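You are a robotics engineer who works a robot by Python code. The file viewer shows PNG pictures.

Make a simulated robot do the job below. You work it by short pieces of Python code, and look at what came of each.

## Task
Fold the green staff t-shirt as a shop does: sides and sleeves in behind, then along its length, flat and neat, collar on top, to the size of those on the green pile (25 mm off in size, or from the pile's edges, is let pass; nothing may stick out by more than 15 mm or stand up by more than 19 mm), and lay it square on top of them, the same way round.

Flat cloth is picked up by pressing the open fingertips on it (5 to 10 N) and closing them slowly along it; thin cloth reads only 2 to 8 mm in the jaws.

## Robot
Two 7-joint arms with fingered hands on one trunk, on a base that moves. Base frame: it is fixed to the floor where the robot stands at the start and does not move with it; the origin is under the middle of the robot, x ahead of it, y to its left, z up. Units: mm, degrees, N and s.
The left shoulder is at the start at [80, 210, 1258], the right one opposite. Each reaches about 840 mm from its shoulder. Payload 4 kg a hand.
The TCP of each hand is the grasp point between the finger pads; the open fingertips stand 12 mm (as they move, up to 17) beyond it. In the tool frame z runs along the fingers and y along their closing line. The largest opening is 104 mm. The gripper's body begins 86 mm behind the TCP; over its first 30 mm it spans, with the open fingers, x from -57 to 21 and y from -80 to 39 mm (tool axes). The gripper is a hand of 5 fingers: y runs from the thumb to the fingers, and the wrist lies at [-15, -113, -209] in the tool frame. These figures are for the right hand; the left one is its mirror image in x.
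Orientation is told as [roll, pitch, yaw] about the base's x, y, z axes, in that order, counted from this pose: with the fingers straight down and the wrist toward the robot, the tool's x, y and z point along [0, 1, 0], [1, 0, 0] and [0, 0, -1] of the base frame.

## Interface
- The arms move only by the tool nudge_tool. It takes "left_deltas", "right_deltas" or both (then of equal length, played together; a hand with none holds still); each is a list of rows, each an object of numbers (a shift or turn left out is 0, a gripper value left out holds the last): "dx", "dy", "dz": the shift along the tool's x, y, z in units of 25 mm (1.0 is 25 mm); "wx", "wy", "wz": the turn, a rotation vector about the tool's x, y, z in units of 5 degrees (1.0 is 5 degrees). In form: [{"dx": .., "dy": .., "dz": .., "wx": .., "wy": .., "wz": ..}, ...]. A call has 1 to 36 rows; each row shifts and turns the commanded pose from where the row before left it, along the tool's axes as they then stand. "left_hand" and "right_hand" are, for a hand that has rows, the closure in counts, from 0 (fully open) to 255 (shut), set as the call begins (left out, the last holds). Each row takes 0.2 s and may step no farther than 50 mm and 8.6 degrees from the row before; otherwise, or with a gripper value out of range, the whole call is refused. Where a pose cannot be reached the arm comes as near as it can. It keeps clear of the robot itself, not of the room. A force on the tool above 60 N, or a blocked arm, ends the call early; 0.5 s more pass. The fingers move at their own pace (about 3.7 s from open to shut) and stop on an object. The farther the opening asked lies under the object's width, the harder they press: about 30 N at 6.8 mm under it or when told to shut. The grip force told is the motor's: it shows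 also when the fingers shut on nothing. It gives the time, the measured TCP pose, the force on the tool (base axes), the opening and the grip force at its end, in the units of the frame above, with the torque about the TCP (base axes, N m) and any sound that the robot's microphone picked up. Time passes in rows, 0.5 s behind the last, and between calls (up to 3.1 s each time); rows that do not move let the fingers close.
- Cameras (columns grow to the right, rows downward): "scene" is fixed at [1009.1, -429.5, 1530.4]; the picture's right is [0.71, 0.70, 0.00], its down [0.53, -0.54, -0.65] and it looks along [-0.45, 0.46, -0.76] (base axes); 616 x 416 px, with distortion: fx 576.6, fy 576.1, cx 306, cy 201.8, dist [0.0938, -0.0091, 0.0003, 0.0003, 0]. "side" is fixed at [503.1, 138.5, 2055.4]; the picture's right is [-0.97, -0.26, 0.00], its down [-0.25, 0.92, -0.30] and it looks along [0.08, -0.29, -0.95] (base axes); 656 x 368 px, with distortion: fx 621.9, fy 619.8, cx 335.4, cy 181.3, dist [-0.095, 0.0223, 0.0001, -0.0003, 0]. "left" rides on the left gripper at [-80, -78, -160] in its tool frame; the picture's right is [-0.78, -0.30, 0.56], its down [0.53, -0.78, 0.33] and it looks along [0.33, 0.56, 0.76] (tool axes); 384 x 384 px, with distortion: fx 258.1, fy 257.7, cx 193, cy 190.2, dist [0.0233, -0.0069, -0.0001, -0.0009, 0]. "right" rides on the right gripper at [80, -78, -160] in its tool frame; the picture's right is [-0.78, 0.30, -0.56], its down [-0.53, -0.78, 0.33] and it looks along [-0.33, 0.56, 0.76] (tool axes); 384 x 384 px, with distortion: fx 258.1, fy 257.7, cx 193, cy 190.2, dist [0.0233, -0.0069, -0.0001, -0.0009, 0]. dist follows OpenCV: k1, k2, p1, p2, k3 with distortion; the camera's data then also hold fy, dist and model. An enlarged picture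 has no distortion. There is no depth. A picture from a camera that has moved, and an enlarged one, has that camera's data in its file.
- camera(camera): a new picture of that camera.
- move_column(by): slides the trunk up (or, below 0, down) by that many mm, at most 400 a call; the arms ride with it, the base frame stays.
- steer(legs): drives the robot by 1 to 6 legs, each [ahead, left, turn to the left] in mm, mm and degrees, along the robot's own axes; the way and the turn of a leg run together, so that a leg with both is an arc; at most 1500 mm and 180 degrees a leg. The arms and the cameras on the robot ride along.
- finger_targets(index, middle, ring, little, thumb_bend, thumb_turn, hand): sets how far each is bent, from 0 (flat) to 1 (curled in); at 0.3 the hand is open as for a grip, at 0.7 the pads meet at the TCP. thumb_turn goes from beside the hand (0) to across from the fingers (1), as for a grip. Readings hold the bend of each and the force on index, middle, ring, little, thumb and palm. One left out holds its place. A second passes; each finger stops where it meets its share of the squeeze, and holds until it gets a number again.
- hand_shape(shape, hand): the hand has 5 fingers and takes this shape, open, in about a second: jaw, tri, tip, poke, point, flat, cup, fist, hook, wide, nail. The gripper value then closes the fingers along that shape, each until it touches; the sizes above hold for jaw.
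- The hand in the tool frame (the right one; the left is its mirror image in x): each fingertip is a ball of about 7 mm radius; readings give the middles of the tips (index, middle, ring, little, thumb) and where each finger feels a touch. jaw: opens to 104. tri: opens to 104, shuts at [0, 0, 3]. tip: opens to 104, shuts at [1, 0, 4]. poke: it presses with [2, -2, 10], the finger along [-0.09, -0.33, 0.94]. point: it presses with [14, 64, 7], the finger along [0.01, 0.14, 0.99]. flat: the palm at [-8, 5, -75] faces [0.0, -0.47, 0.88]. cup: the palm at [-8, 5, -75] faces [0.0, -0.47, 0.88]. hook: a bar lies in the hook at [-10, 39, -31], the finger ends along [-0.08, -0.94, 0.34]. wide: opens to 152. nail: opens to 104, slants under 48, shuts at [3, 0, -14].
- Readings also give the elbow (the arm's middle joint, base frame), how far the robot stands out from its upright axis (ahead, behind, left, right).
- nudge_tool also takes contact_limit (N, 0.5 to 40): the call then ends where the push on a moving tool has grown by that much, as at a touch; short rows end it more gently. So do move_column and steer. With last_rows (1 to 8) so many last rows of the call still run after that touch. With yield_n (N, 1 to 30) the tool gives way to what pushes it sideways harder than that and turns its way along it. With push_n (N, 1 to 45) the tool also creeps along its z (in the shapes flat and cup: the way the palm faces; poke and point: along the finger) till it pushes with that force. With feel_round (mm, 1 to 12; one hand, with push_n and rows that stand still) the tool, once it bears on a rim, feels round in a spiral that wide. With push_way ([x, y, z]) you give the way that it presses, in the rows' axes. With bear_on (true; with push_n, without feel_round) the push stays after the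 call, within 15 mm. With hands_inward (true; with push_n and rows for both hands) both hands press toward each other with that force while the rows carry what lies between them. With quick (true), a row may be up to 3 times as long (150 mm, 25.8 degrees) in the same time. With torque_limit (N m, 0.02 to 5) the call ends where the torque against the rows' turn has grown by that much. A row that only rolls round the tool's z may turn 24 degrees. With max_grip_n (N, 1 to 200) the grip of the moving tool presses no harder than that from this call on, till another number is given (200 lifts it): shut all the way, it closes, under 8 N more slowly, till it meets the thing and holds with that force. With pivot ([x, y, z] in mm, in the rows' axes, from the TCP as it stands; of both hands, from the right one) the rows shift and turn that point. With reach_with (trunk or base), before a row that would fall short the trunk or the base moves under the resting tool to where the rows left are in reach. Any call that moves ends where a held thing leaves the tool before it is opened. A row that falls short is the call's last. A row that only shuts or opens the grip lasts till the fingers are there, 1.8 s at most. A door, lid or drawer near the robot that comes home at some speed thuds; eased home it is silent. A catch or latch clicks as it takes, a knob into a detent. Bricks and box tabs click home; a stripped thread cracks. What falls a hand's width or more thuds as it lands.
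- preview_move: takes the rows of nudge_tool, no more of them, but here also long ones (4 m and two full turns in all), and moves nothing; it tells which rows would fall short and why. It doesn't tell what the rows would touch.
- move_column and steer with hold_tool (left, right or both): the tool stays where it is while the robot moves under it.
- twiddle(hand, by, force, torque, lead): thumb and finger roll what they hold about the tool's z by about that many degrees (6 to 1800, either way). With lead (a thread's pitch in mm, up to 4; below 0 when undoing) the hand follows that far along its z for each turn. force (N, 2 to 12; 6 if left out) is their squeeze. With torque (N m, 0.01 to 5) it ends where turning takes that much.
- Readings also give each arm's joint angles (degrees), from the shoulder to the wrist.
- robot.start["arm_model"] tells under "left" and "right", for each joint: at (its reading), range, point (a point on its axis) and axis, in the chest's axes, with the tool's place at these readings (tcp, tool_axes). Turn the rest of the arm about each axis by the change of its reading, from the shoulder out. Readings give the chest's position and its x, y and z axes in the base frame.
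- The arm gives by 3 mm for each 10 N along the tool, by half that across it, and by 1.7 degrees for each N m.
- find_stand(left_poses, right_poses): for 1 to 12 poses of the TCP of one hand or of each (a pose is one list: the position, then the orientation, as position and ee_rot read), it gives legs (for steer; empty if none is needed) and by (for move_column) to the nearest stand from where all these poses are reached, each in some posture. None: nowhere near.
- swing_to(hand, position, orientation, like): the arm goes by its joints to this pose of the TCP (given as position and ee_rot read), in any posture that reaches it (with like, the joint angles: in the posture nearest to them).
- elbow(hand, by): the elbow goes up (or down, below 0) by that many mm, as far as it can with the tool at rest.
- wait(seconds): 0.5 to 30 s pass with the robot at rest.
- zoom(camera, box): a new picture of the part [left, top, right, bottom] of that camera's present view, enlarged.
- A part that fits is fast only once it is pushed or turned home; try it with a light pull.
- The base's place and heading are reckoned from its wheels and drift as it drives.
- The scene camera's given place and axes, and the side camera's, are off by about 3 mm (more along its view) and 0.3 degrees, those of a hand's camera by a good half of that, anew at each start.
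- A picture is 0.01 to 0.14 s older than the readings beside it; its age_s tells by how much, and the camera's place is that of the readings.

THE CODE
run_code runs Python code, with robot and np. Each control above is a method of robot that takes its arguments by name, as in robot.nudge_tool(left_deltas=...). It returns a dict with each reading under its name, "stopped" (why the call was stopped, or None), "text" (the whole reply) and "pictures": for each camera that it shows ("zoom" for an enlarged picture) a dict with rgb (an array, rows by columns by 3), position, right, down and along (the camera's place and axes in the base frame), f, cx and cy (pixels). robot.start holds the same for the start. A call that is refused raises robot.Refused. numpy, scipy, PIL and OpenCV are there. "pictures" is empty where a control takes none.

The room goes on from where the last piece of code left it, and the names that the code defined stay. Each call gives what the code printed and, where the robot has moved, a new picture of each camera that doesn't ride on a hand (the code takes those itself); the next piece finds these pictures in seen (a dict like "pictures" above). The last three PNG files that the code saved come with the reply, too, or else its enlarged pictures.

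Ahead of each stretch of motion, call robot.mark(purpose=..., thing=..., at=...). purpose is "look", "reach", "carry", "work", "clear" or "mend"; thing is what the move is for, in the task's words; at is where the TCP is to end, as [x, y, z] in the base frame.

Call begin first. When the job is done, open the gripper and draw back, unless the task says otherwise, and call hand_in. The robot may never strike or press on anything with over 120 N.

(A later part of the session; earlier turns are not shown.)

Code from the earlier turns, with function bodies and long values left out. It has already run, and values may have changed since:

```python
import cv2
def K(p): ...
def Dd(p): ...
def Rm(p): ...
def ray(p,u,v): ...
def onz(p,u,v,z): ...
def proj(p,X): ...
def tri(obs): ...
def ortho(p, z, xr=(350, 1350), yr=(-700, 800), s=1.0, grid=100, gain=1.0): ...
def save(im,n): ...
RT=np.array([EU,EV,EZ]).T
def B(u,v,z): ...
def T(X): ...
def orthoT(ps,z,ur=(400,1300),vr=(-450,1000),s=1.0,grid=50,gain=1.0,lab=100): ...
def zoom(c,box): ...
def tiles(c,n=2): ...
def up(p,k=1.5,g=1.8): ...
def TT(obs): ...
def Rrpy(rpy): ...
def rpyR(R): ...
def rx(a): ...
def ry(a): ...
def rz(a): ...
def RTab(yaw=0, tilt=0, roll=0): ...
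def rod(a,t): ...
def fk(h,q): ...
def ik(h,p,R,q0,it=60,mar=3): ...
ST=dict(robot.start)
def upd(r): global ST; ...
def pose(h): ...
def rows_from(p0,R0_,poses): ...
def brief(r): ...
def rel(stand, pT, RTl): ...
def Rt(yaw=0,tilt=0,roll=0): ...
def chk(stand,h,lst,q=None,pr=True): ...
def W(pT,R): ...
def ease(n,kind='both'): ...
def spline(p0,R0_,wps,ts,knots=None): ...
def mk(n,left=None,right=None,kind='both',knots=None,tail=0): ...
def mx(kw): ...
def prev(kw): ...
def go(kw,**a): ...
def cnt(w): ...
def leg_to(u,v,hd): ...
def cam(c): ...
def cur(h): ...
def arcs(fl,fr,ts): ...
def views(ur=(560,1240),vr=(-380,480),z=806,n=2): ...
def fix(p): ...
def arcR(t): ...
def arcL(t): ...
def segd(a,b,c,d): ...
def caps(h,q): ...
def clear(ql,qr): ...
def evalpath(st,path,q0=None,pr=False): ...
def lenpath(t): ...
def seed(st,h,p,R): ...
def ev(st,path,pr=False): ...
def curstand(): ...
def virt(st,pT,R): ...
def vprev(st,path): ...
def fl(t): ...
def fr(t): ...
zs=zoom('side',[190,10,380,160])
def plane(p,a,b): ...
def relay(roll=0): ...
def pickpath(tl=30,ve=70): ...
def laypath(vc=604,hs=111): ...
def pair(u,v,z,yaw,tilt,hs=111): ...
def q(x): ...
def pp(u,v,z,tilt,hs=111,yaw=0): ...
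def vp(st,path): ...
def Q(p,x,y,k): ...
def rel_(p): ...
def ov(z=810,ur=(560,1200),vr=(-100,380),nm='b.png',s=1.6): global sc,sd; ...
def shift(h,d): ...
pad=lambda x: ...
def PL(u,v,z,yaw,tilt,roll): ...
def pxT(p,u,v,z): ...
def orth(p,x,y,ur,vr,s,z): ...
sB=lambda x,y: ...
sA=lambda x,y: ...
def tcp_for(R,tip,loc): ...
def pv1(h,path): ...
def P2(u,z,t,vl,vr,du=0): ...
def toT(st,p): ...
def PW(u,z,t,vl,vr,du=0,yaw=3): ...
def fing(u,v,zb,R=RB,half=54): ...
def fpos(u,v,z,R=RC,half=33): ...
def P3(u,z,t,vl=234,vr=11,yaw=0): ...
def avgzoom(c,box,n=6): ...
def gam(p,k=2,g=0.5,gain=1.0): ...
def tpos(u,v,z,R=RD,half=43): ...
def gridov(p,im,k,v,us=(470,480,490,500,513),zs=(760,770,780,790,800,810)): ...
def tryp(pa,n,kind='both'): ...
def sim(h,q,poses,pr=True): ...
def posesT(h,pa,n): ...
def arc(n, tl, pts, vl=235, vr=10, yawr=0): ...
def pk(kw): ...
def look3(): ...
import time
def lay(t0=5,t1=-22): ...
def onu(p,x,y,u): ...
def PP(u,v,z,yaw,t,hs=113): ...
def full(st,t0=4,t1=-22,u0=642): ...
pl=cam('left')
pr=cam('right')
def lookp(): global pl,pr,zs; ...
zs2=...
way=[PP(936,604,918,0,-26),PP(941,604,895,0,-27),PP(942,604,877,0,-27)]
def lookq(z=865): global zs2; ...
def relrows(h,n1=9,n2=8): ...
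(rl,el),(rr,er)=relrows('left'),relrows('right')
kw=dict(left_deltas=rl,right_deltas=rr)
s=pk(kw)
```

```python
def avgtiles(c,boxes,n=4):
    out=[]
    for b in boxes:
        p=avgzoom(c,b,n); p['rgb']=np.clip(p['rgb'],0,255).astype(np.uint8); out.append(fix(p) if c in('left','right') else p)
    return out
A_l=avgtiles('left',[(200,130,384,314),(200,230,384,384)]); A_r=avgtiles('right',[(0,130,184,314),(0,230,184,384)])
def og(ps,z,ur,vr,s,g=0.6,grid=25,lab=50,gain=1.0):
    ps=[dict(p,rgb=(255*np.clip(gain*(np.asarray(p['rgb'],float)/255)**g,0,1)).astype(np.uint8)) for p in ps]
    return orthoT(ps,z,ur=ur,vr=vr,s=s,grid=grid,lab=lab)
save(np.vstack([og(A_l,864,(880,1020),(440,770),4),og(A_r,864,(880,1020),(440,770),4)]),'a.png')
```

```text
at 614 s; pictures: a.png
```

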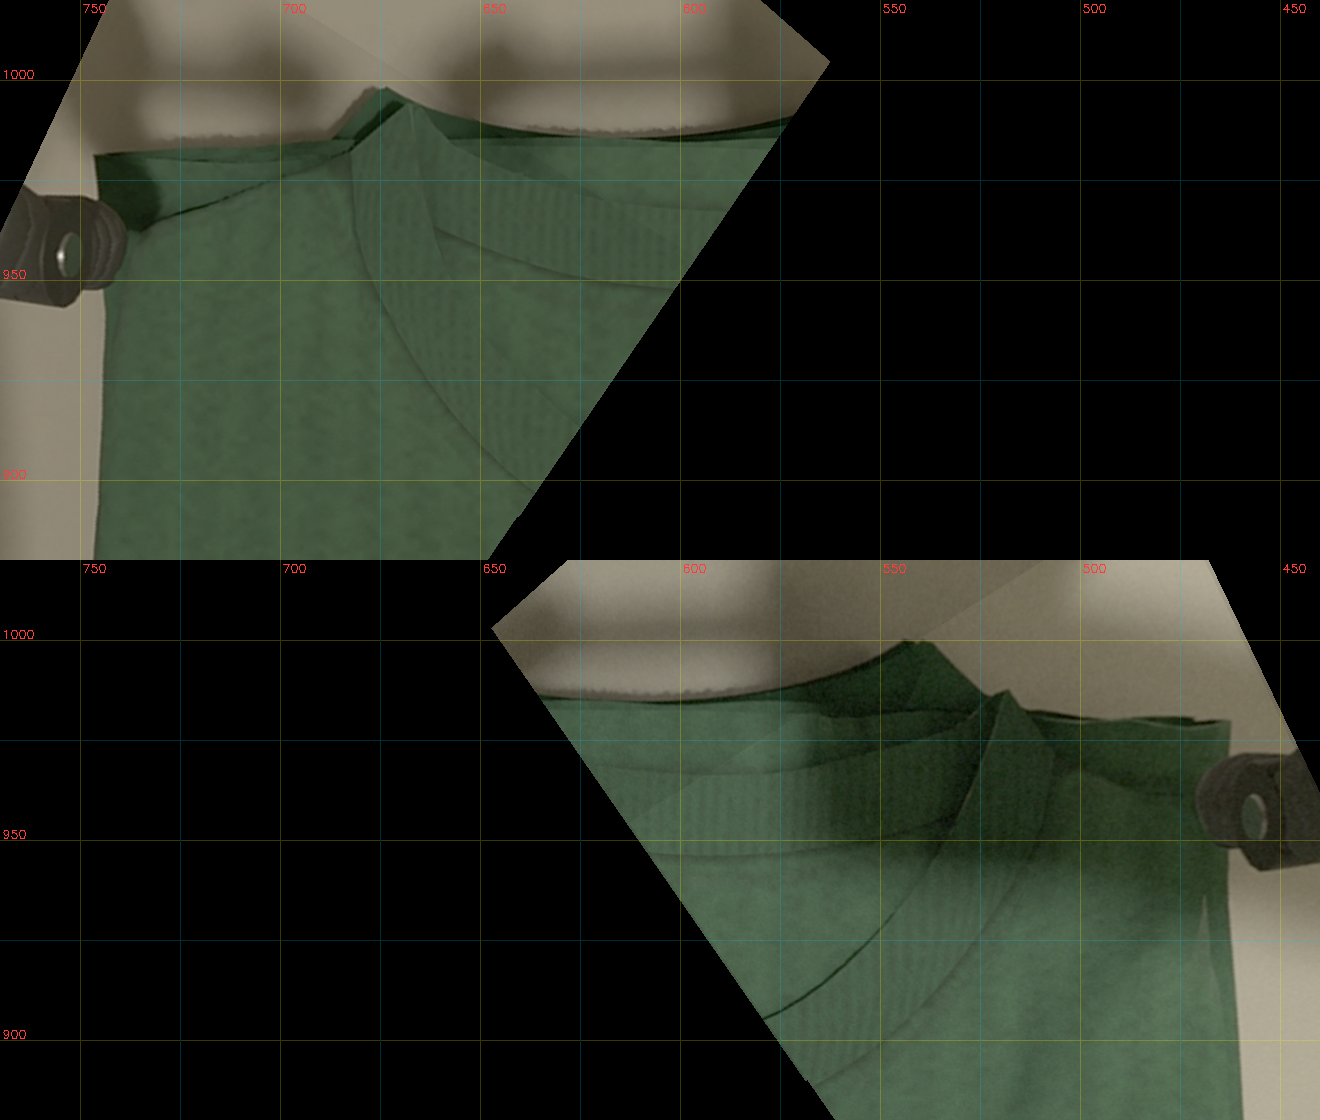

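```python
L=[W((880,728,1005),Rt(-12,-6)),W((735,738,1045),Rt(-32,-8))]; Rr=[W((880,482,1005),Rt(12,-6)),W((735,472,1045),Rt(32,-8))]
kw=mk(16,left=L,right=Rr); s=pk(kw); print(s)
if 'every row' in s:
    robot.mark(purpose='clear',thing='folded green staff t-shirt on the green pile',at=L[-1][0].tolist())
    r=go(kw)
    pl=cam('left'); pr=cam('right')
    save(np.hstack([gam(pl,2,0.6),gam(pr,2,0.6)]),'c.png')
    save(np.hstack([og([fix(pl)],868,(610,1030),(420,790),2),og([fix(pr)],868,(610,1030),(420,790),2)]),'b.png')
```

```text
every row is in reach
stopped None t 617.7 base [473.4, 227.4, -1.4] chest [476.4, 226.1, 1359.6]
left T [ 745.9  744.5 1044.9] rpyT [  0.1   7.7 -32.1] F [ 2.5 -0.3  0.9] w 48.5 g 0.1 ff [0.0, 0.0, 0.0, 0.0, 0.0, 0.0] q [78.7, 41.2, -62.9, 99.8, 61.3, -93.9, -42.1] elb [ 420.  742. 1128.]
right T [ 745.6  477.3 1045. ] rpyT [ 0.   7.5 31.9] F [-0.9 -0.6  0.4] w 49.6 g 0.2 ff [0.1, 0.0, 0.0, 0.0, 0.1, 0.0] q [-2.6, 99.6, -118.8, 106.4, 57.9, -62.3, 103.0] elb [ 818.  199. 1419.]
at 618 s; pictures: scene, side, c.png, b.png
```

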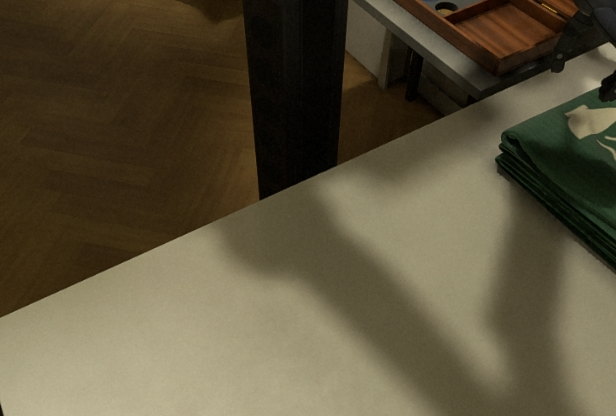

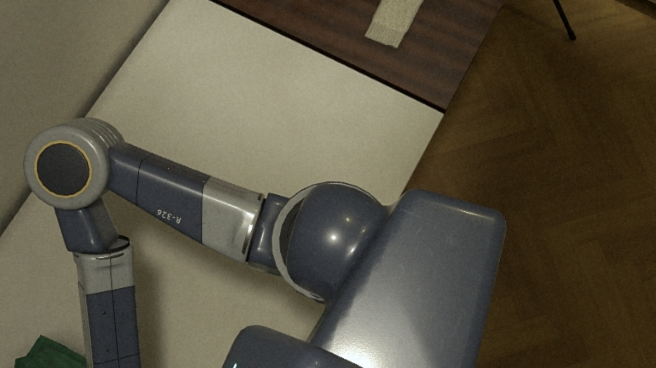

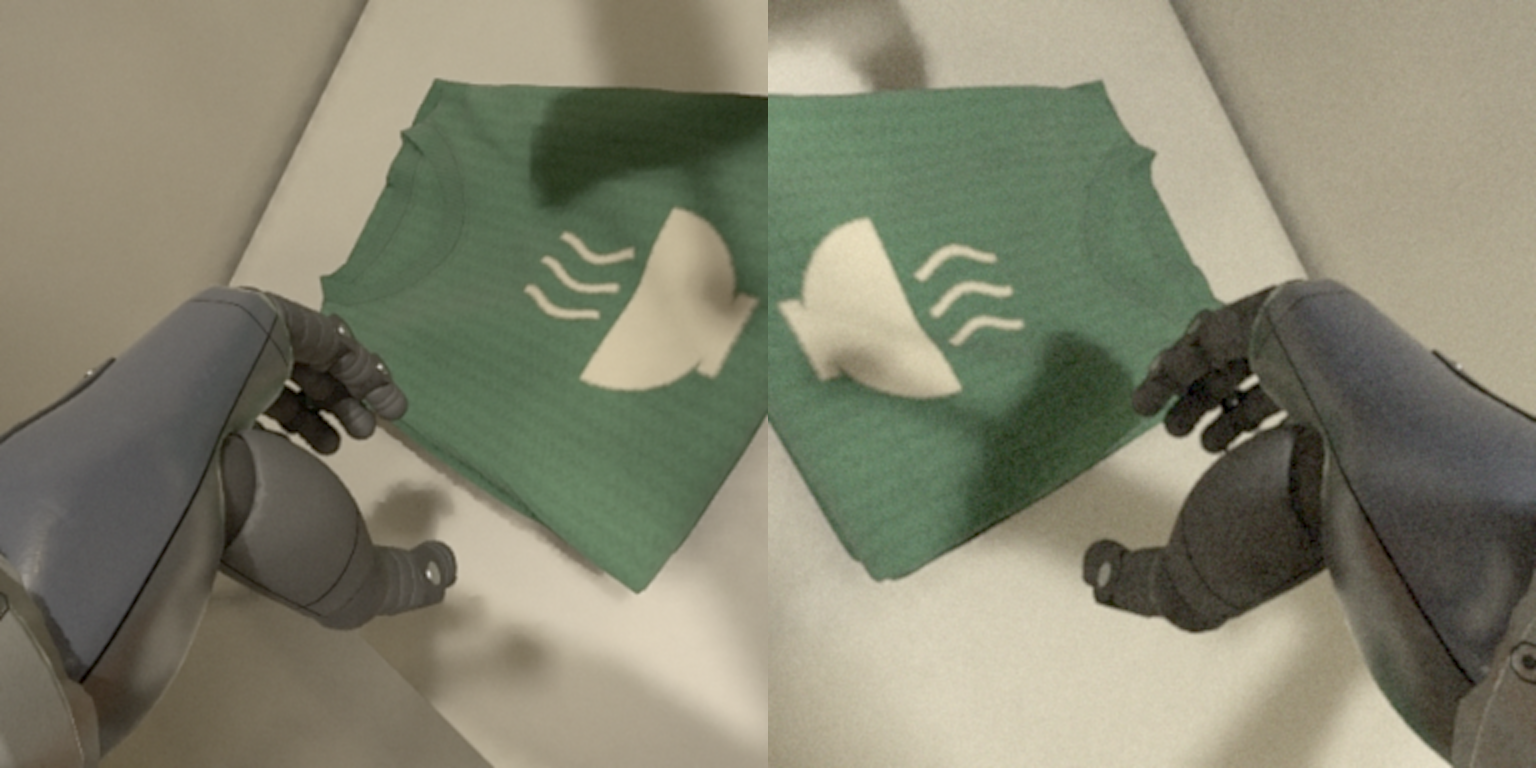

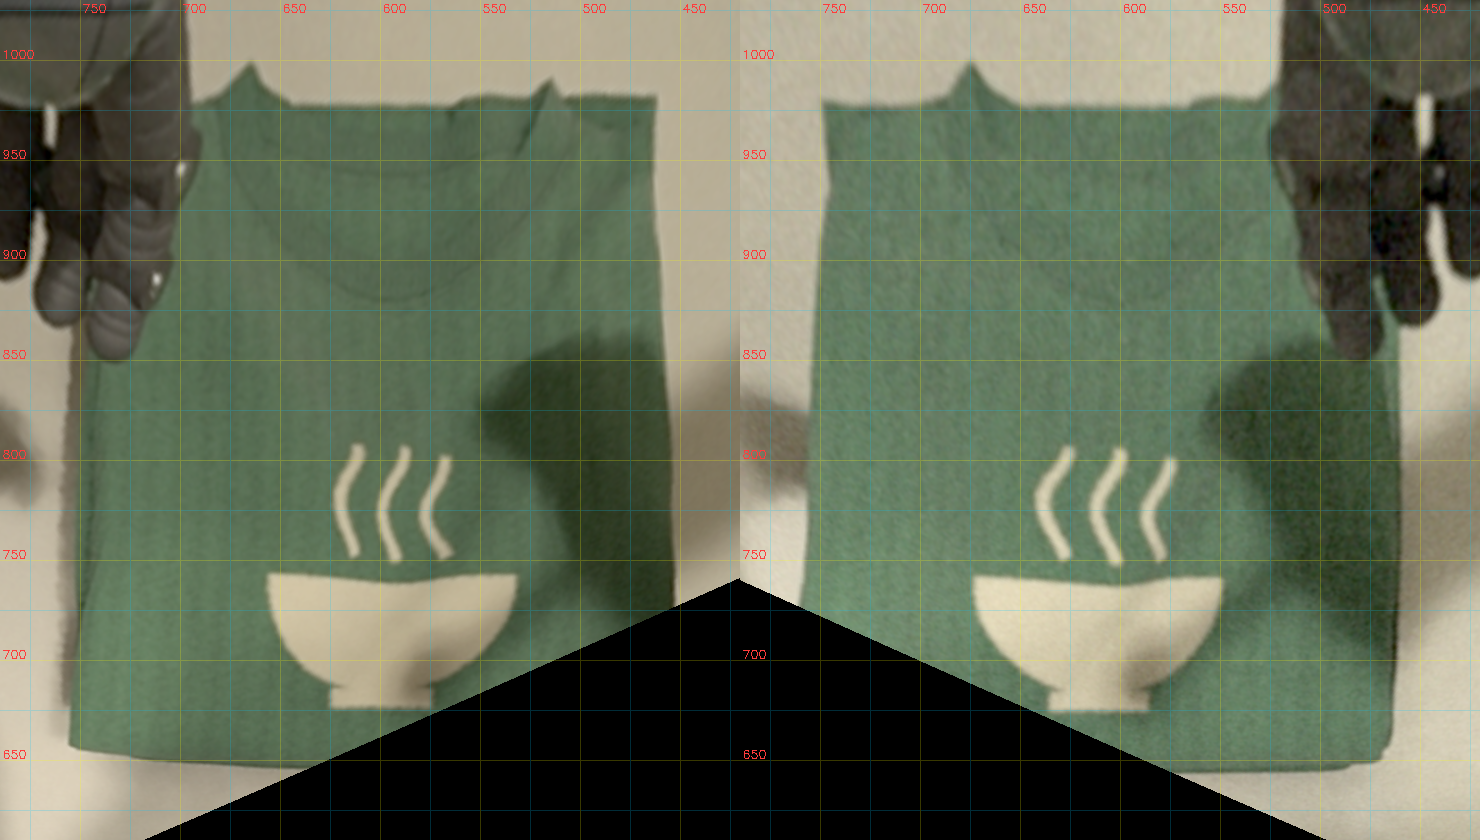

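```python
def ftiles(c,xs,ys,w,n):
    out=[]
    for x in xs:
        for y in ys:
            out.append(fix(avgzoom(c,(x,y,x+w,y+w),n)))
    return out
t0=time.time()
S_l=ftiles('left',(144,216,288),(20,100,180,230),96,8)
S_r=ftiles('right',(0,72,144),(20,100,180,230),96,20)
print(time.time()-t0)
def orthoF(ps,Z,U,V):
    P=np.stack([U.ravel(),V.ravel(),(Z*np.ones_like(U)).ravel()],1)@RT.T
    acc=np.zeros(U.shape,np.float32); wt=np.zeros(U.shape,np.float32)
    for p in ps:
        uv=proj(p,P).astype(np.float32); x=uv[:,0].reshape(U.shape); y=uv[:,1].reshape(U.shape)
        if 'g' not in p: p['g']=np.log(np.asarray(p['rgb'],np.float32)@np.array([.25,.6,.15],np.float32)+3)
        h,w=p['g'].shape; m=np.clip(np.minimum(np.minimum(x,w-1-x),np.minimum(y,h-1-y))-3,0,40)
        if m.max()<=0: continue
        acc+=cv2.remap(p['g'],x,y,cv2.INTER_LINEAR)*m; wt+=m
    return acc/np.maximum(wt,1e-6),wt>0
sres=2.0
us=np.arange(1020,625,-1/sres); vs=np.arange(775,435,-1/sres); V,U=np.meshgrid(vs,us)
def hp(a,m,s1=1.2,s2=7):
    mm=m.astype(np.float32); g=lambda x,s: cv2.GaussianBlur(x*mm,(0,0),s)/np.maximum(cv2.GaussianBlur(mm,(0,0),s),1e-3)
    return (g(a,s1)-g(a,s2))*mm
a,ma=orthoF(S_l,875,U,V); b,mb=orthoF(S_r,875,U,V)
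save(np.clip(128+np.hstack([hp(a,ma),hp(b,mb)])*2500,0,255).astype(np.uint8),'a.png')
```

```text
80.54421305656433
at 618 s; pictures: a.png
```

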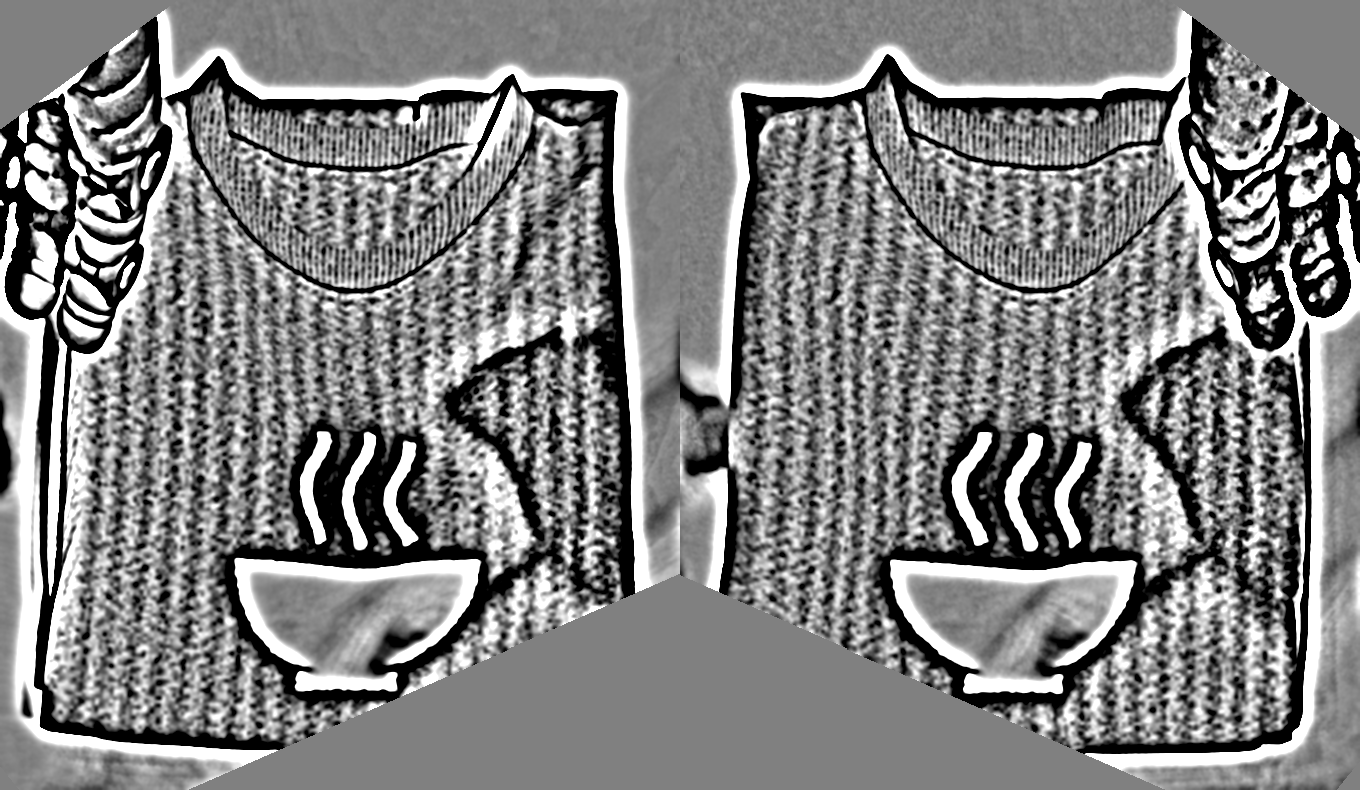

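```python
def norm(a,m):
    h=hp(a,m,1.0,4); s=np.sqrt(cv2.GaussianBlur(h*h,(0,0),5))+0.003; return np.clip(h/s,-2.5,2.5)*m
def sweep(Sa,Sb,U,V,zs,dus=(0,),sig=8):
    out=[]
    for z in zs:
        a,ma=orthoF(Sa,z,U,V); b,mb=orthoF(Sb,z,U,V); a=norm(a,ma); b=norm(b,mb); row=[]
        for du in dus:
            bb=cv2.warpAffine(b,np.float32([[1,0,0],[0,1,du*sres]]),b.shape[::-1])
            G=lambda x: cv2.GaussianBlur(x,(0,0),sig)
            row.append(G(a*bb)/np.sqrt(G(a*a)*G(bb*bb)+1e-3))
        out.append(row)
    return np.array(out)
zsw=np.arange(846,908,1.0); dus=(-1.5,-1,-.5,0,.5,1,1.5)
t0=time.time(); C=sweep(S_l,S_r,U,V,zsw,dus); print(time.time()-t0)
print([round(float(C[:,i].max(0)[150:600,150:550].mean()),3) for i in range(len(dus))])
def showH(C,zsw,nm,lo=855,hi=895,thr=0.45,U=None,V=None):
    Cm=C.max(1); k=Cm.argmax(0); H=zsw[k]; q=Cm.max(0)
    im=cv2.applyColorMap(np.clip((H-lo)/(hi-lo)*255,0,255).astype(np.uint8),cv2.COLORMAP_JET)[:,:,::-1].copy(); im[q<thr]=0
    im=cv2.resize(im,None,fx=1.5,fy=1.5,interpolation=cv2.INTER_NEAREST)
    for u in range(650,1001,25):
        for v in range(450,776,25):
            i=int((U[0,0]-u)*sres); j=int((V[0,0]-v)*sres)
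            if 0<=i<H.shape[0] and 0<=j<H.shape[1] and q[i,j]>=thr: cv2.putText(im,'%d'%(H[i,j]-800),(int(j*1.5)-12,int(i*1.5)+5),0,0.55,(0,0,0),2)
    for u in range(650,1001,50): cv2.putText(im,str(u),(0,int((U[0,0]-u)*sres*1.5)),0,0.5,(255,255,255),1)
    for v in range(450,776,50): cv2.putText(im,str(v),(int((V[0,0]-v)*sres*1.5)-12,14),0,0.5,(255,255,255),1)
    save(im,nm); return H,q
H,qq=showH(C,zsw,'a.png',U=U,V=V)
```

```text
48.941689252853394
[0.518, 0.628, 0.733, 0.768, 0.701, 0.569, 0.456]
at 618 s; pictures: a.png
```

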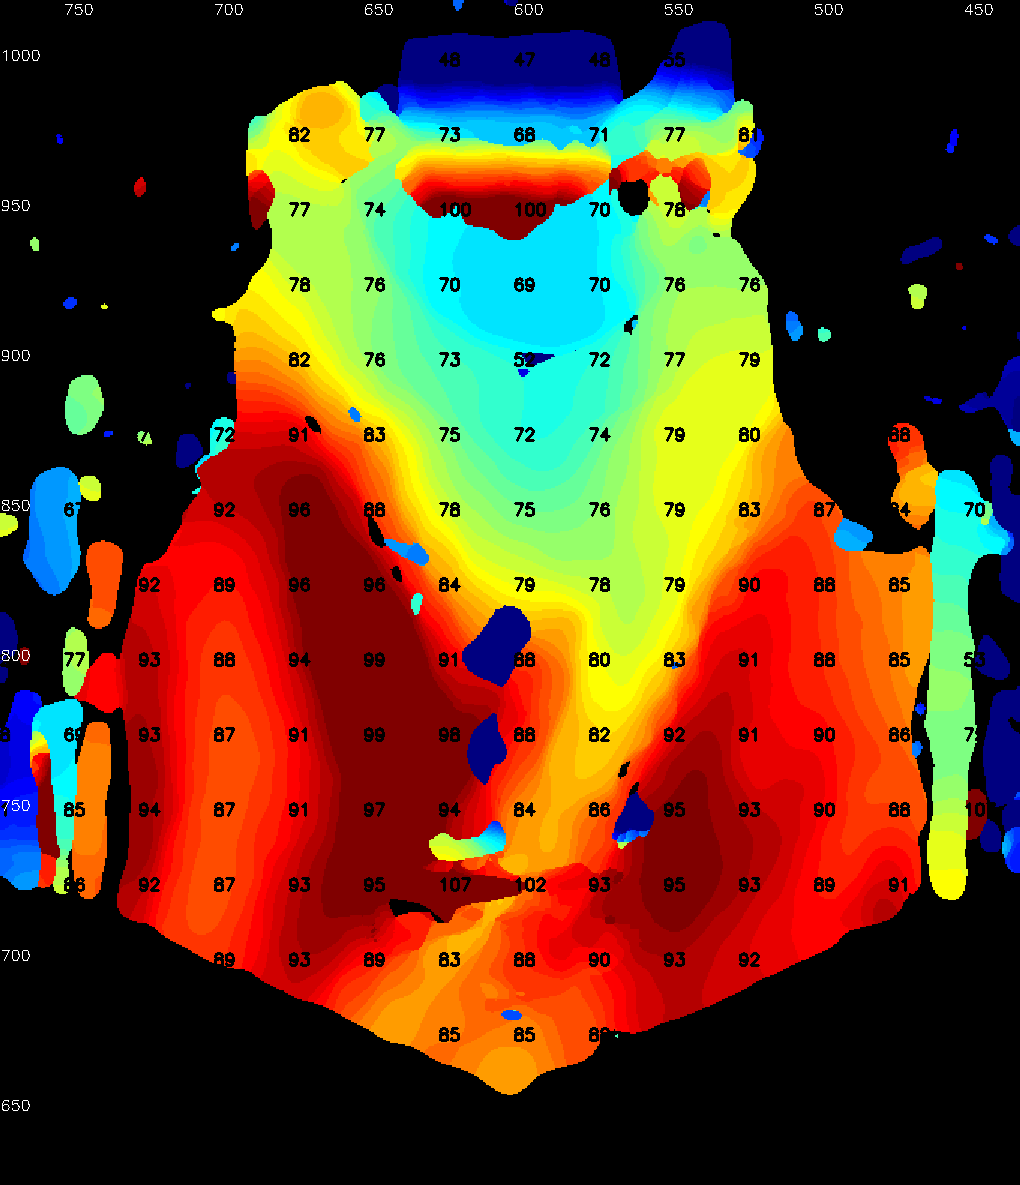

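```python
good=(qq>0.6)&(U>660)&(U<940)&(V>470)&(V<735)
print(np.percentile(H[good],[5,25,50,75,95,99]))
def flatpose(h,u,v,z,yaw,tilt=28):
    R=Rt(yaw,tilt); sx=-8 if h=='right' else 8
    return np.array([u,v,z],float)-R@np.array([sx,5,-75]),R
for yl,yr,vl,vr in [(-10,20,680,515),(-5,35,672,500),(0,45,665,490),(-15,15,690,520)]:
    path=[(flatpose('left',735,vl,z,yl),flatpose('right',725,vr,z,yr)) for z in (990,930,880)]
    print(yl,yr,vp(curstand(),path)[:350])
print(ST['left_shape'],ST['left_bend'])
```

```text
[870. 879. 888. 892. 897. 899.]
-10 20 every row is in reach
-5 35 every row is in reach
0 45 every row is in reach
-15 15 every row is in reach
jaw [0.51, 0.51, 0.51, 0.51, 0.52, 1.0]
at 618 s; pictures: scene, side
```

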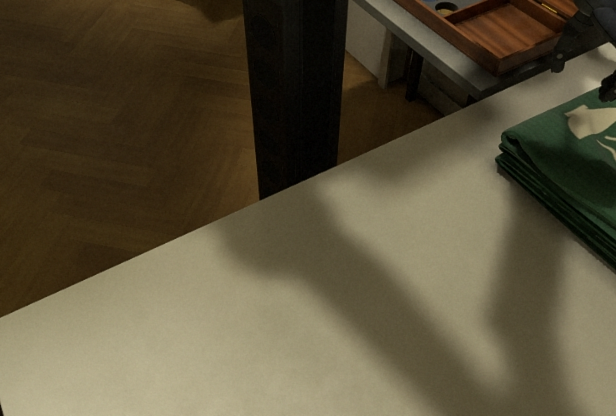

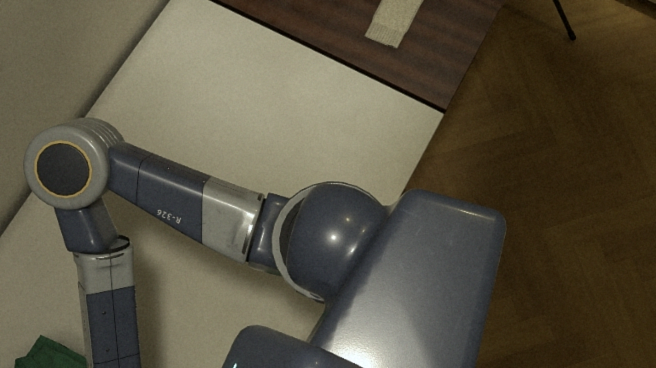

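```python
Tl=[fix(avgzoom('left',b,8)) for b in [(270,0,384,114),(160,210,290,340)]]
Tr=[fix(avgzoom('right',b,14)) for b in [(130,250,264,384),(0,0,114,114)]]
def tabcal(ur,vr):
    us=np.arange(ur[1],ur[0],-1.); vs=np.arange(vr[1],vr[0],-1.); V_,U_=np.meshgrid(vs,us); res=[]
    for z in np.arange(785,825,1.):
        a,ma=orthoF(Tl,z,U_,V_); b,mb=orthoF(Tr,z,U_,V_); m=cv2.erode((ma&mb).astype(np.uint8),np.ones((13,13)))>0
        ga=cv2.Sobel(cv2.GaussianBlur(a,(0,0),2),-1,1,0); gb=cv2.Sobel(cv2.GaussianBlur(b,(0,0),2),-1,1,0)
        res.append((float((ga*gb)[m].sum()/np.sqrt((ga*ga)[m].sum()*(gb*gb)[m].sum()+1e-9)),z,int(m.sum())))
    return max(res)
save(np.hstack([og(Tl,800,(650,950),(230,920),1.1),og(Tr,800,(650,950),(230,920),1.1)]),'a.png')
print(tabcal((720,900),(270,385)),tabcal((760,880),(830,900)))
```

```text
(0.06882409751415253, np.float64(785.0), 7834) (0.06690604984760284, np.float64(824.0), 2986)
at 618 s; pictures: a.png
```

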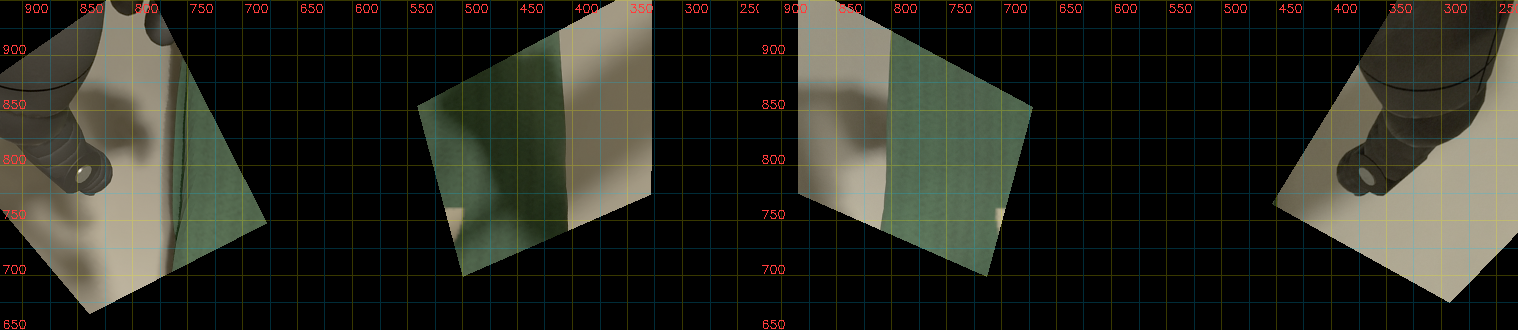

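```python
FL=lambda z: flatpose('left',730,678,z,-9); FR=lambda z: flatpose('right',712,520,z,18)
robot.mark(purpose='work',thing='folded green staff t-shirt on the pile (pat it flat)',at=W(*FL(885))[0].tolist())
for h in ('left','right'):
    r=upd(robot.hand_shape(shape='flat',hand=h))
for h in ('left','right'):
    p,R=pose(h); tips=(np.array(ST[h+'_fingertips'])-p)@R
    n=np.array([0,-0.47,0.88]); n/=np.linalg.norm(n); f=np.array([0,0.88,0.47])
    pal=np.array([-8 if h=='right' else 8,5,-75])
    print(h,tips.round(0).tolist(),'normal',((tips-pal)@n).round(1),'fwd',((tips-pal)@f).round(0))
kw=mk(14,left=[W(*FL(975)),W(*FL(935))],right=[W(*FR(975)),W(*FR(935))]); s=pk(kw); print(s); mx(kw)
if 'every row' in s:
    r=go(kw)
    pl=cam('left'); pr=cam('right')
    save(np.hstack([gam(pl,2,0.6),gam(pr,2,0.6)]),'c.png')
    zs=avgzoom('scene',(436,20,616,220),4); save(gam(zs,2,0.5),'a.png')
```

```text
left [[-972.0, -164.0, 1098.0], [-947.0, -157.0, 1093.0], [-938.0, -135.0, 1094.0], [-937.0, -103.0, 1104.0], [-1020.0, -154.0, 1122.0]] normal [1114.3 1107.  1097.5 1090.5 1130.5] fwd [403. 406. 426. 459. 422.]
right [[71.0, -698.0, 1167.0], [84.0, -718.0, 1163.0], [86.0, -738.0, 1172.0], [71.0, -764.0, 1188.0], [24.0, -672.0, 1191.0]] normal [1426.6 1432.6 1450.2 1476.3 1435.6] fwd [-35. -54. -68. -83.  -0.]
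every row is in reach
left_deltas 14 max mm 19.5 max deg 4.9
right_deltas 14 max mm 18.8 max deg 4.5
stopped None t 623.3 base [473.4, 227.4, -1.4] chest [475.8, 225.7, 1359.1]
left T [769.  670.4 866.5] rpyT [ -0.2 -27.4  -9.1] F [-0.4  0.1  1.7] w 0.0 g 0.1 ff [0.1, 0.0, 0.1, 0.1, 0.1, 0.1] q [88.1, -15.7, -35.0, 84.7, 59.9, -67.0, -99.7] elb [ 448.  454. 1075.]
right T [748.6 544.1 865.9] rpyT [ -0.  -27.8  18.3] F [-0.4  0.5  3.2] w 96.0 g 0.1 ff [0.0, 0.0, 0.0, 0.0, 0.0, 0.1] q [-31.4, 54.4, -125.0, 64.3, 6.6, -87.5, 136.4] elb [ 722.  302. 1194.]
at 623 s; pictures: scene, side, c.png, a.png
```

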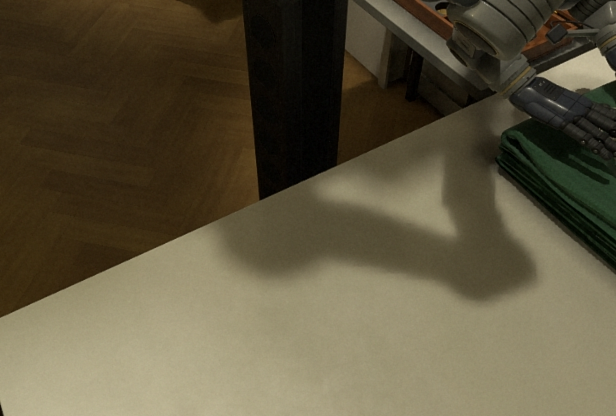

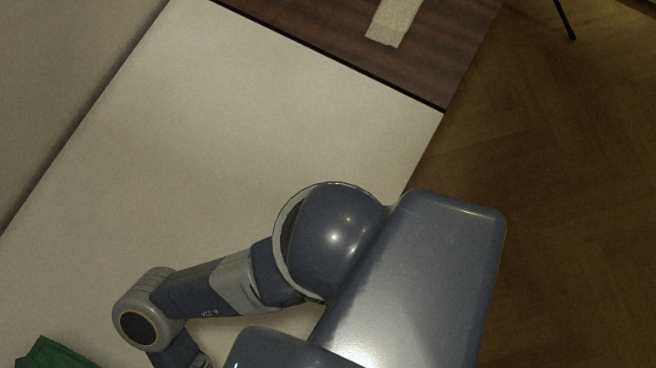

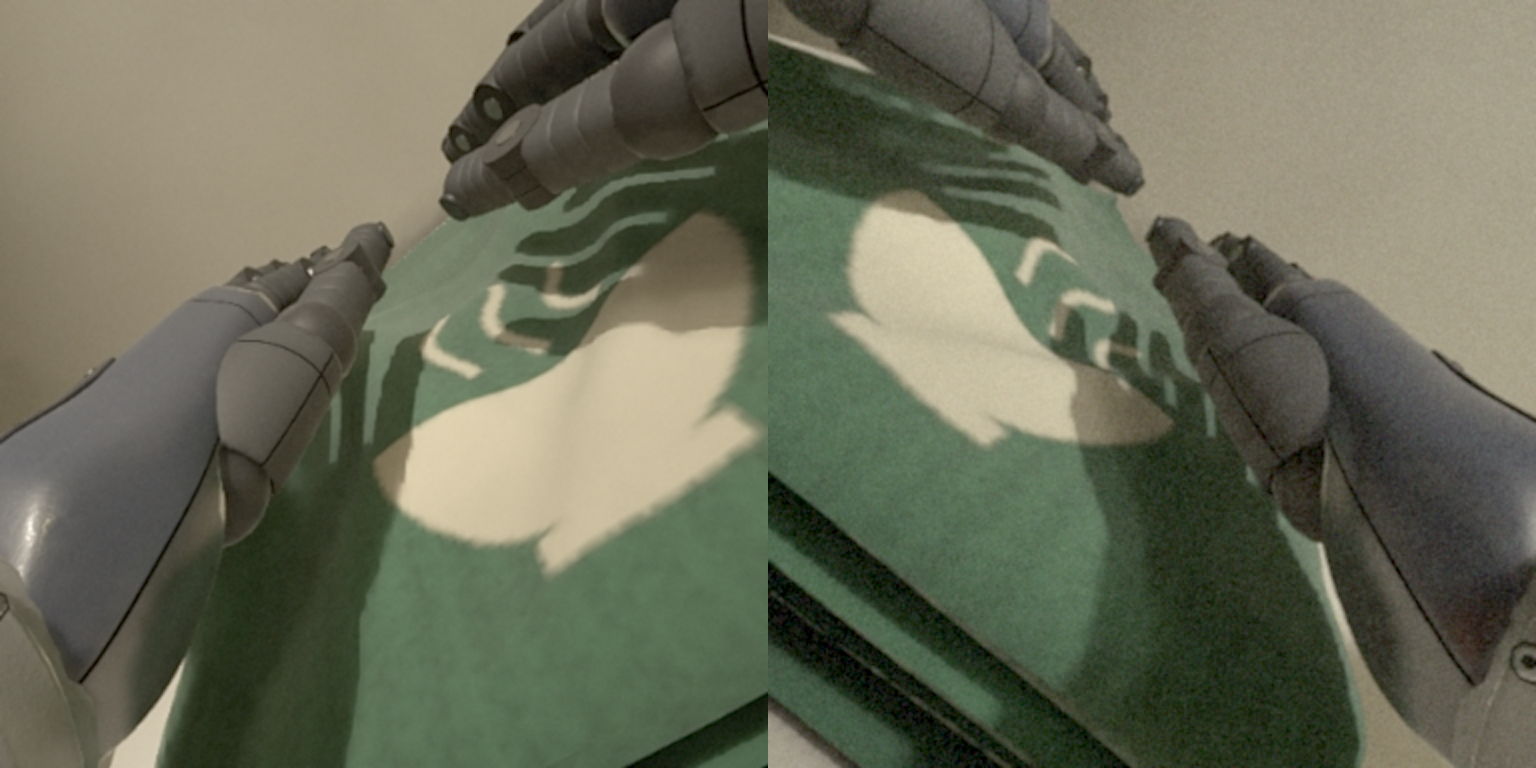

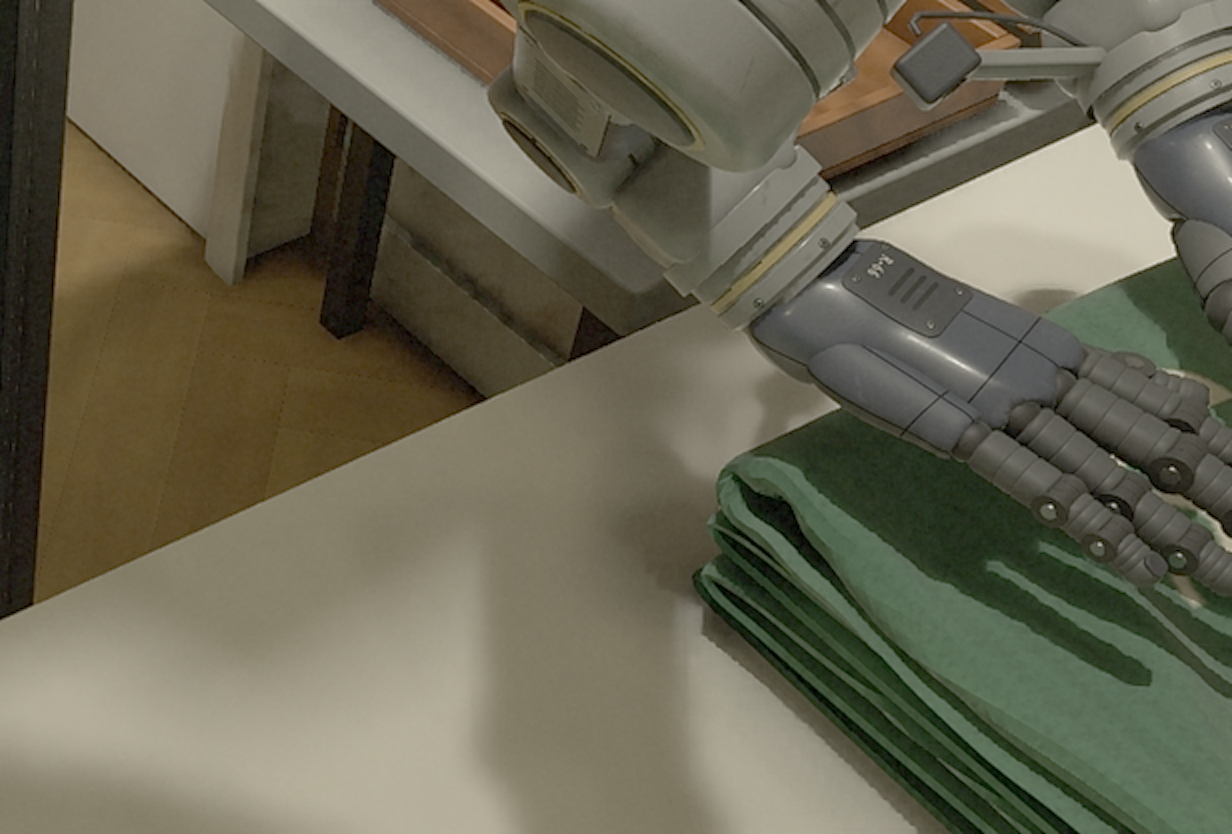

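```python
def tipsT(h):
    p,R=cur(h); return (p+np.array(ST[h+'_fingertips'])@R.T).round(0).tolist()
def palmT(h):
    p,R=cur(h); return (p+R@np.array([-8 if h=='right' else 8,5,-75])).round(1)
for h in ('left','right'): print(h,ST[h+'_fingertips'],tipsT(h),palmT(h))
kw=mk(6,left=[W(*FL(896))],right=[W(*FR(896))]); s=pk(kw); print(s)
if 'every row' in s:
    r=go(kw)
    if r['stopped'] is None and max(r['left_wrist_force'][2],r['right_wrist_force'][2])<20:
        rows=[{} for _ in range(10)]
        r=go(dict(left_deltas=rows,right_deltas=rows),push_n=14)
    for h in ('left','right'): print(h,tipsT(h),palmT(h))
    pl=cam('left'); pr=cam('right')
    save(np.hstack([gam(pl,2,0.6),gam(pr,2,0.6)]),'c.png')
    zs=avgzoom('scene',(436,20,616,220),4); save(gam(zs,2,0.5),'a.png')
```

```text
left [[-11.1, 94.1, -21.8], [11.2, 106.2, -18.6], [33.2, 97.5, -23.5], [55.0, 75.4, -36.3], [-41.2, 56.0, -47.2]] [[829.0, 642.0, 929.0], [844.0, 662.0, 932.0], [838.0, 685.0, 932.0], [816.0, 711.0, 933.0], [779.0, 619.0, 934.0]] [729.6 677.3 935.4]
right [[12.1, 95.8, -23.7], [-10.8, 106.4, -19.6], [-32.2, 93.9, -19.2], [-54.7, 75.5, -35.9], [40.6, 56.9, -46.6]] [[804.0, 573.0, 932.0], [822.0, 555.0, 933.0], [818.0, 531.0, 927.0], [802.0, 502.0, 933.0], [752.0, 586.0, 934.0]] [711.1 520.9 934.6]
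every row is in reach
stopped None t 625.0 base [473.4, 227.4, -1.4] chest [475.7, 225.7, 1359.1]
left T [770.6 671.5 827.6] rpyT [ -0.4 -28.5  -8.5] F [ 0.4 -0.6  1.7] w 0.0 g 0.0 ff [0.0, 0.0, 0.0, 0.0, 0.0, 0.1] q [88.3, -12.7, -35.8, 74.5, 66.1, -63.1, -107.4] elb [ 445.  469. 1070.]
right T [749.4 543.1 827.4] rpyT [  0.3 -28.1  17.7] F [-1.2 -0.1  3. ] w 96.0 g 0.1 ff [0.1, 0.1, 0.0, 0.0, 0.0, 0.1] q [-35.3, 49.0, -123.6, 53.9, 4.6, -82.9, 138.6] elb [ 700.  302. 1171.]
stopped None t 627.5 base [473.4, 227.4, -1.4] chest [474.0, 225.1, 1359.2]
left T [770.7 671.2 808.9] rpyT [ -0.5 -28.8  -8.5] F [-0.8 -0.1 10.3] w 0.0 g 0.1 ff [0.1, 0.0, 0.1, 0.0, 0.0, 0.0] q [88.2, -10.5, -37.1, 68.9, 69.7, -61.0, -111.0] elb [ 442.  481. 1067.]
right T [749.4 543.8 808.5] rpyT [  0.5 -28.2  17.7] F [-0.7  0.5 10.6] w 0.0 g 0.0 ff [0.0, 0.0, 0.0, 0.1, 0.0, 0.0] q [-38.0, 46.3, -122.3, 47.7, 3.7, -79.7, 139.7] elb [ 686.  303. 1160.]
left [[831.0, 642.0, 883.0], [845.0, 663.0, 878.0], [838.0, 687.0, 876.0], [816.0, 713.0, 877.0], [781.0, 622.0, 878.0]] [729.6 678.5 877. ]
right [[804.0, 571.0, 875.0], [822.0, 553.0, 876.0], [819.0, 529.0, 879.0], [803.0, 500.0, 875.0], [753.0, 584.0, 878.0]] [711.5 520.1 876.9]
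at 628 s; pictures: scene, side, c.png, a.png
```

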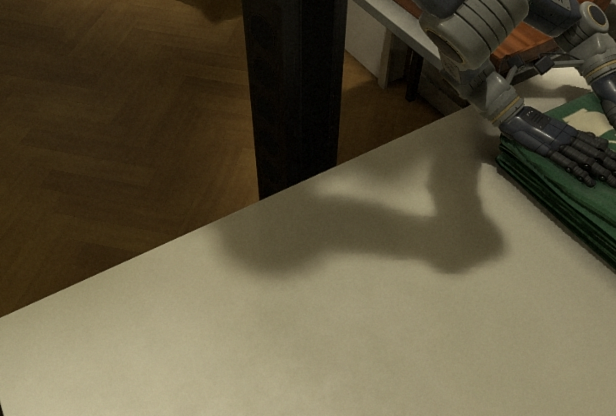

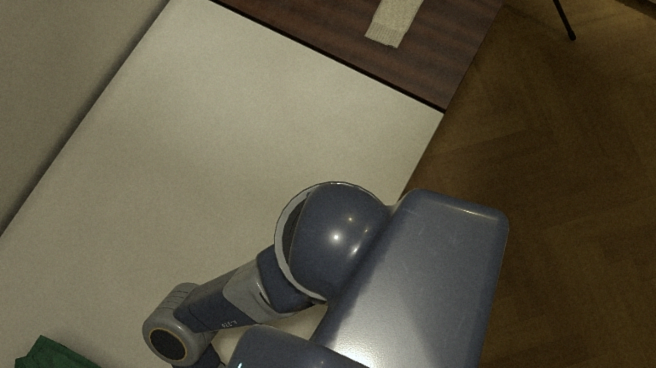

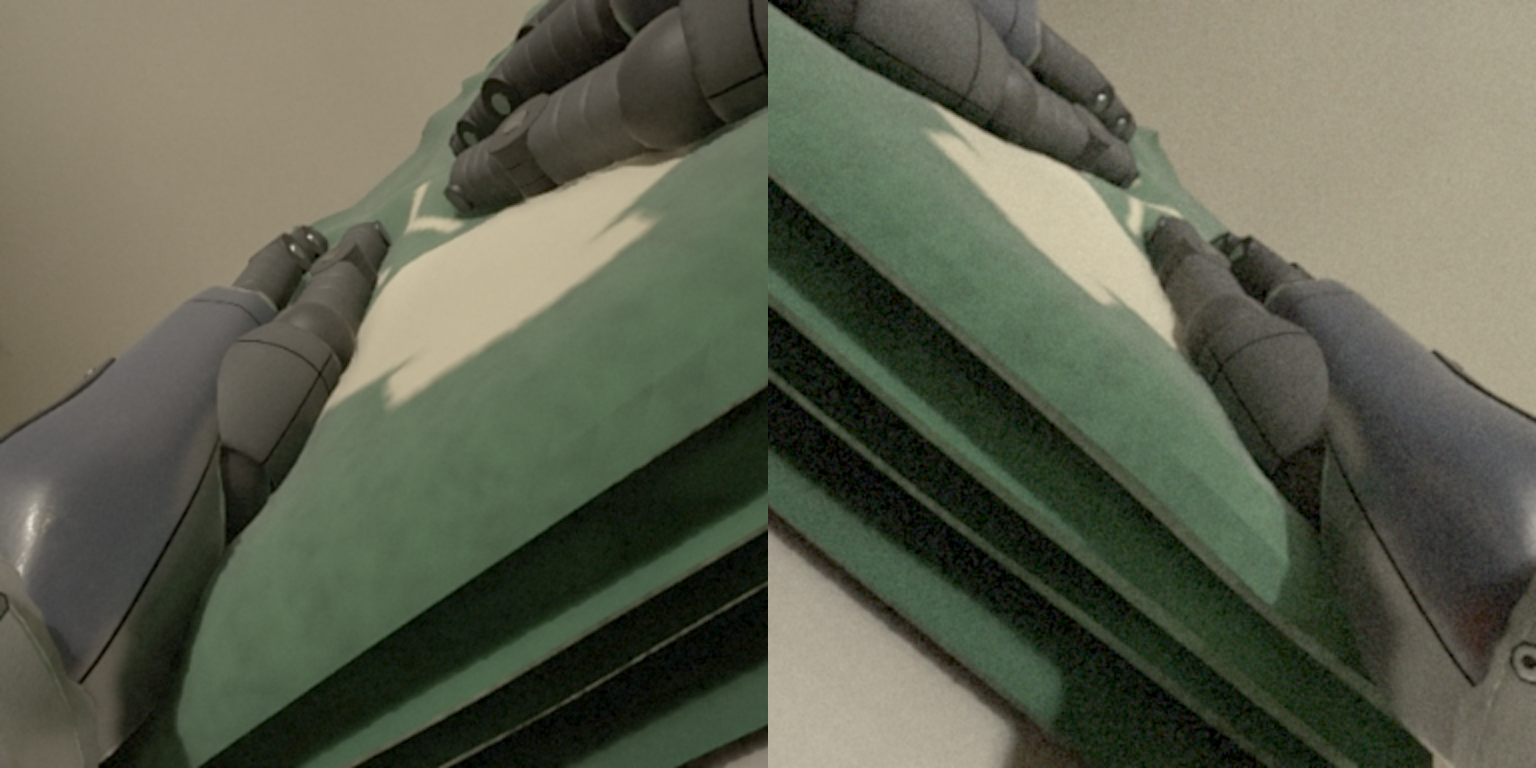

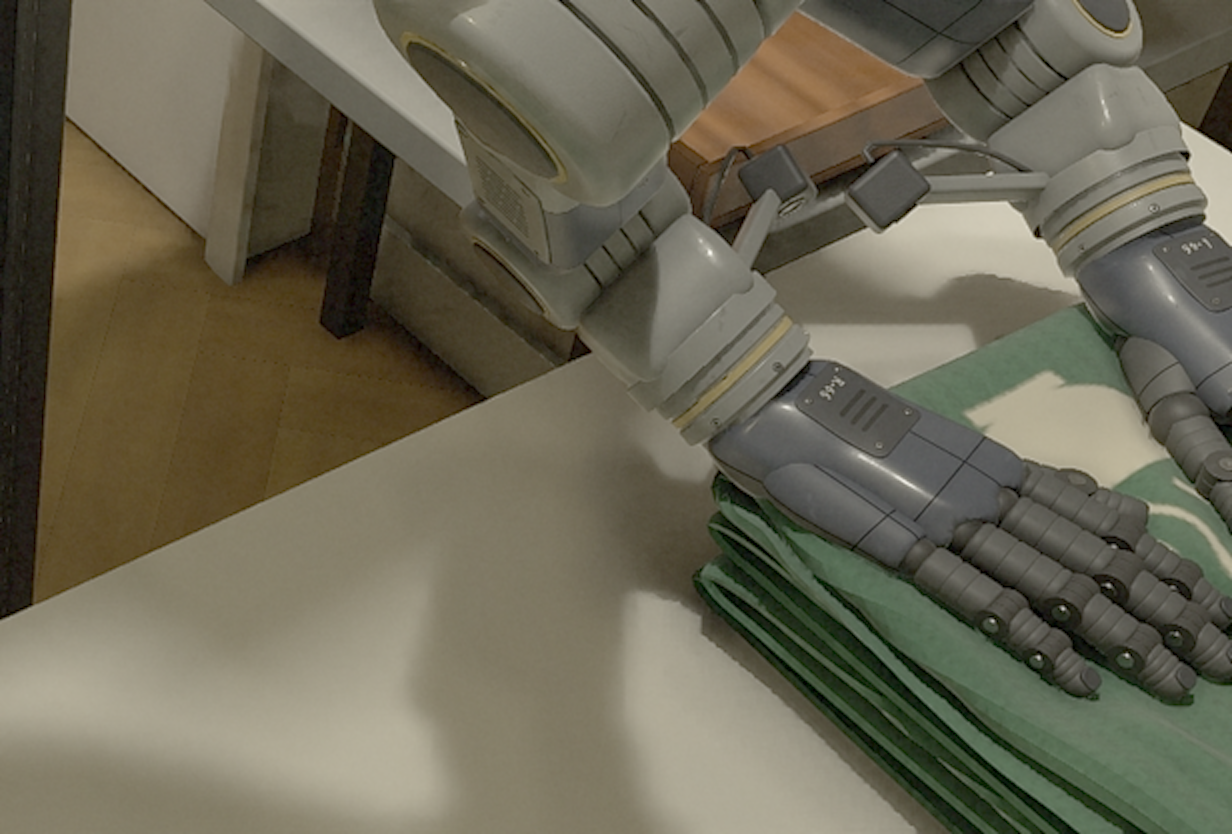

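```python
L=[W(*FL(915)),W(*FL(985)),W((735,738,1045),Rt(-32,-8))]; Rr=[W(*FR(915)),W(*FR(985)),W((735,472,1045),Rt(32,-8))]
kw=mk(18,left=L,right=Rr); s=pk(kw); print(s); mx(kw)
if 'every row' in s:
    robot.mark(purpose='clear',thing='folded green staff t-shirt on the green pile',at=L[-1][0].tolist())
    r=go(kw)
    pl=cam('left'); pr=cam('right')
    save(np.hstack([gam(pl,2,0.6),gam(pr,2,0.6)]),'c.png')
    save(np.hstack([og([fix(pl)],868,(610,1030),(420,790),2),og([fix(pr)],868,(610,1030),(420,790),2)]),'b.png')
    zs=avgzoom('scene',(456,40,616,240),4); save(gam(zs,2,0.5),'a.png')
```

```text
every row is in reach
left_deltas 18 max mm 21.6 max deg 4.9
right_deltas 18 max mm 20.5 max deg 4.6
stopped None t 631.9 base [473.4, 227.4, -1.4] chest [476.7, 225.8, 1358.9]
left T [ 746.8  742.1 1042.2] rpyT [  0.3   8.7 -32.2] F [ 1.2  0.1 -0.5] w 0.0 g 0.1 ff [0.1, 0.0, 0.0, 0.0, 0.1, 0.0] q [68.4, 32.8, -46.9, 100.0, 50.9, -102.4, -47.3] elb [ 451.  703. 1099.]
right T [ 746.7  478.8 1042.3] rpyT [-0.1  8.3 32.1] F [-1.7  0.9  0.6] w 0.0 g 0.1 ff [0.0, 0.1, 0.0, 0.0, 0.0, 0.0] q [3.6, 83.8, -105.6, 105.3, 50.0, -75.5, 91.1] elb [ 828.  166. 1332.]
at 632 s; pictures: scene, side, c.png, b.png, a.png
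```

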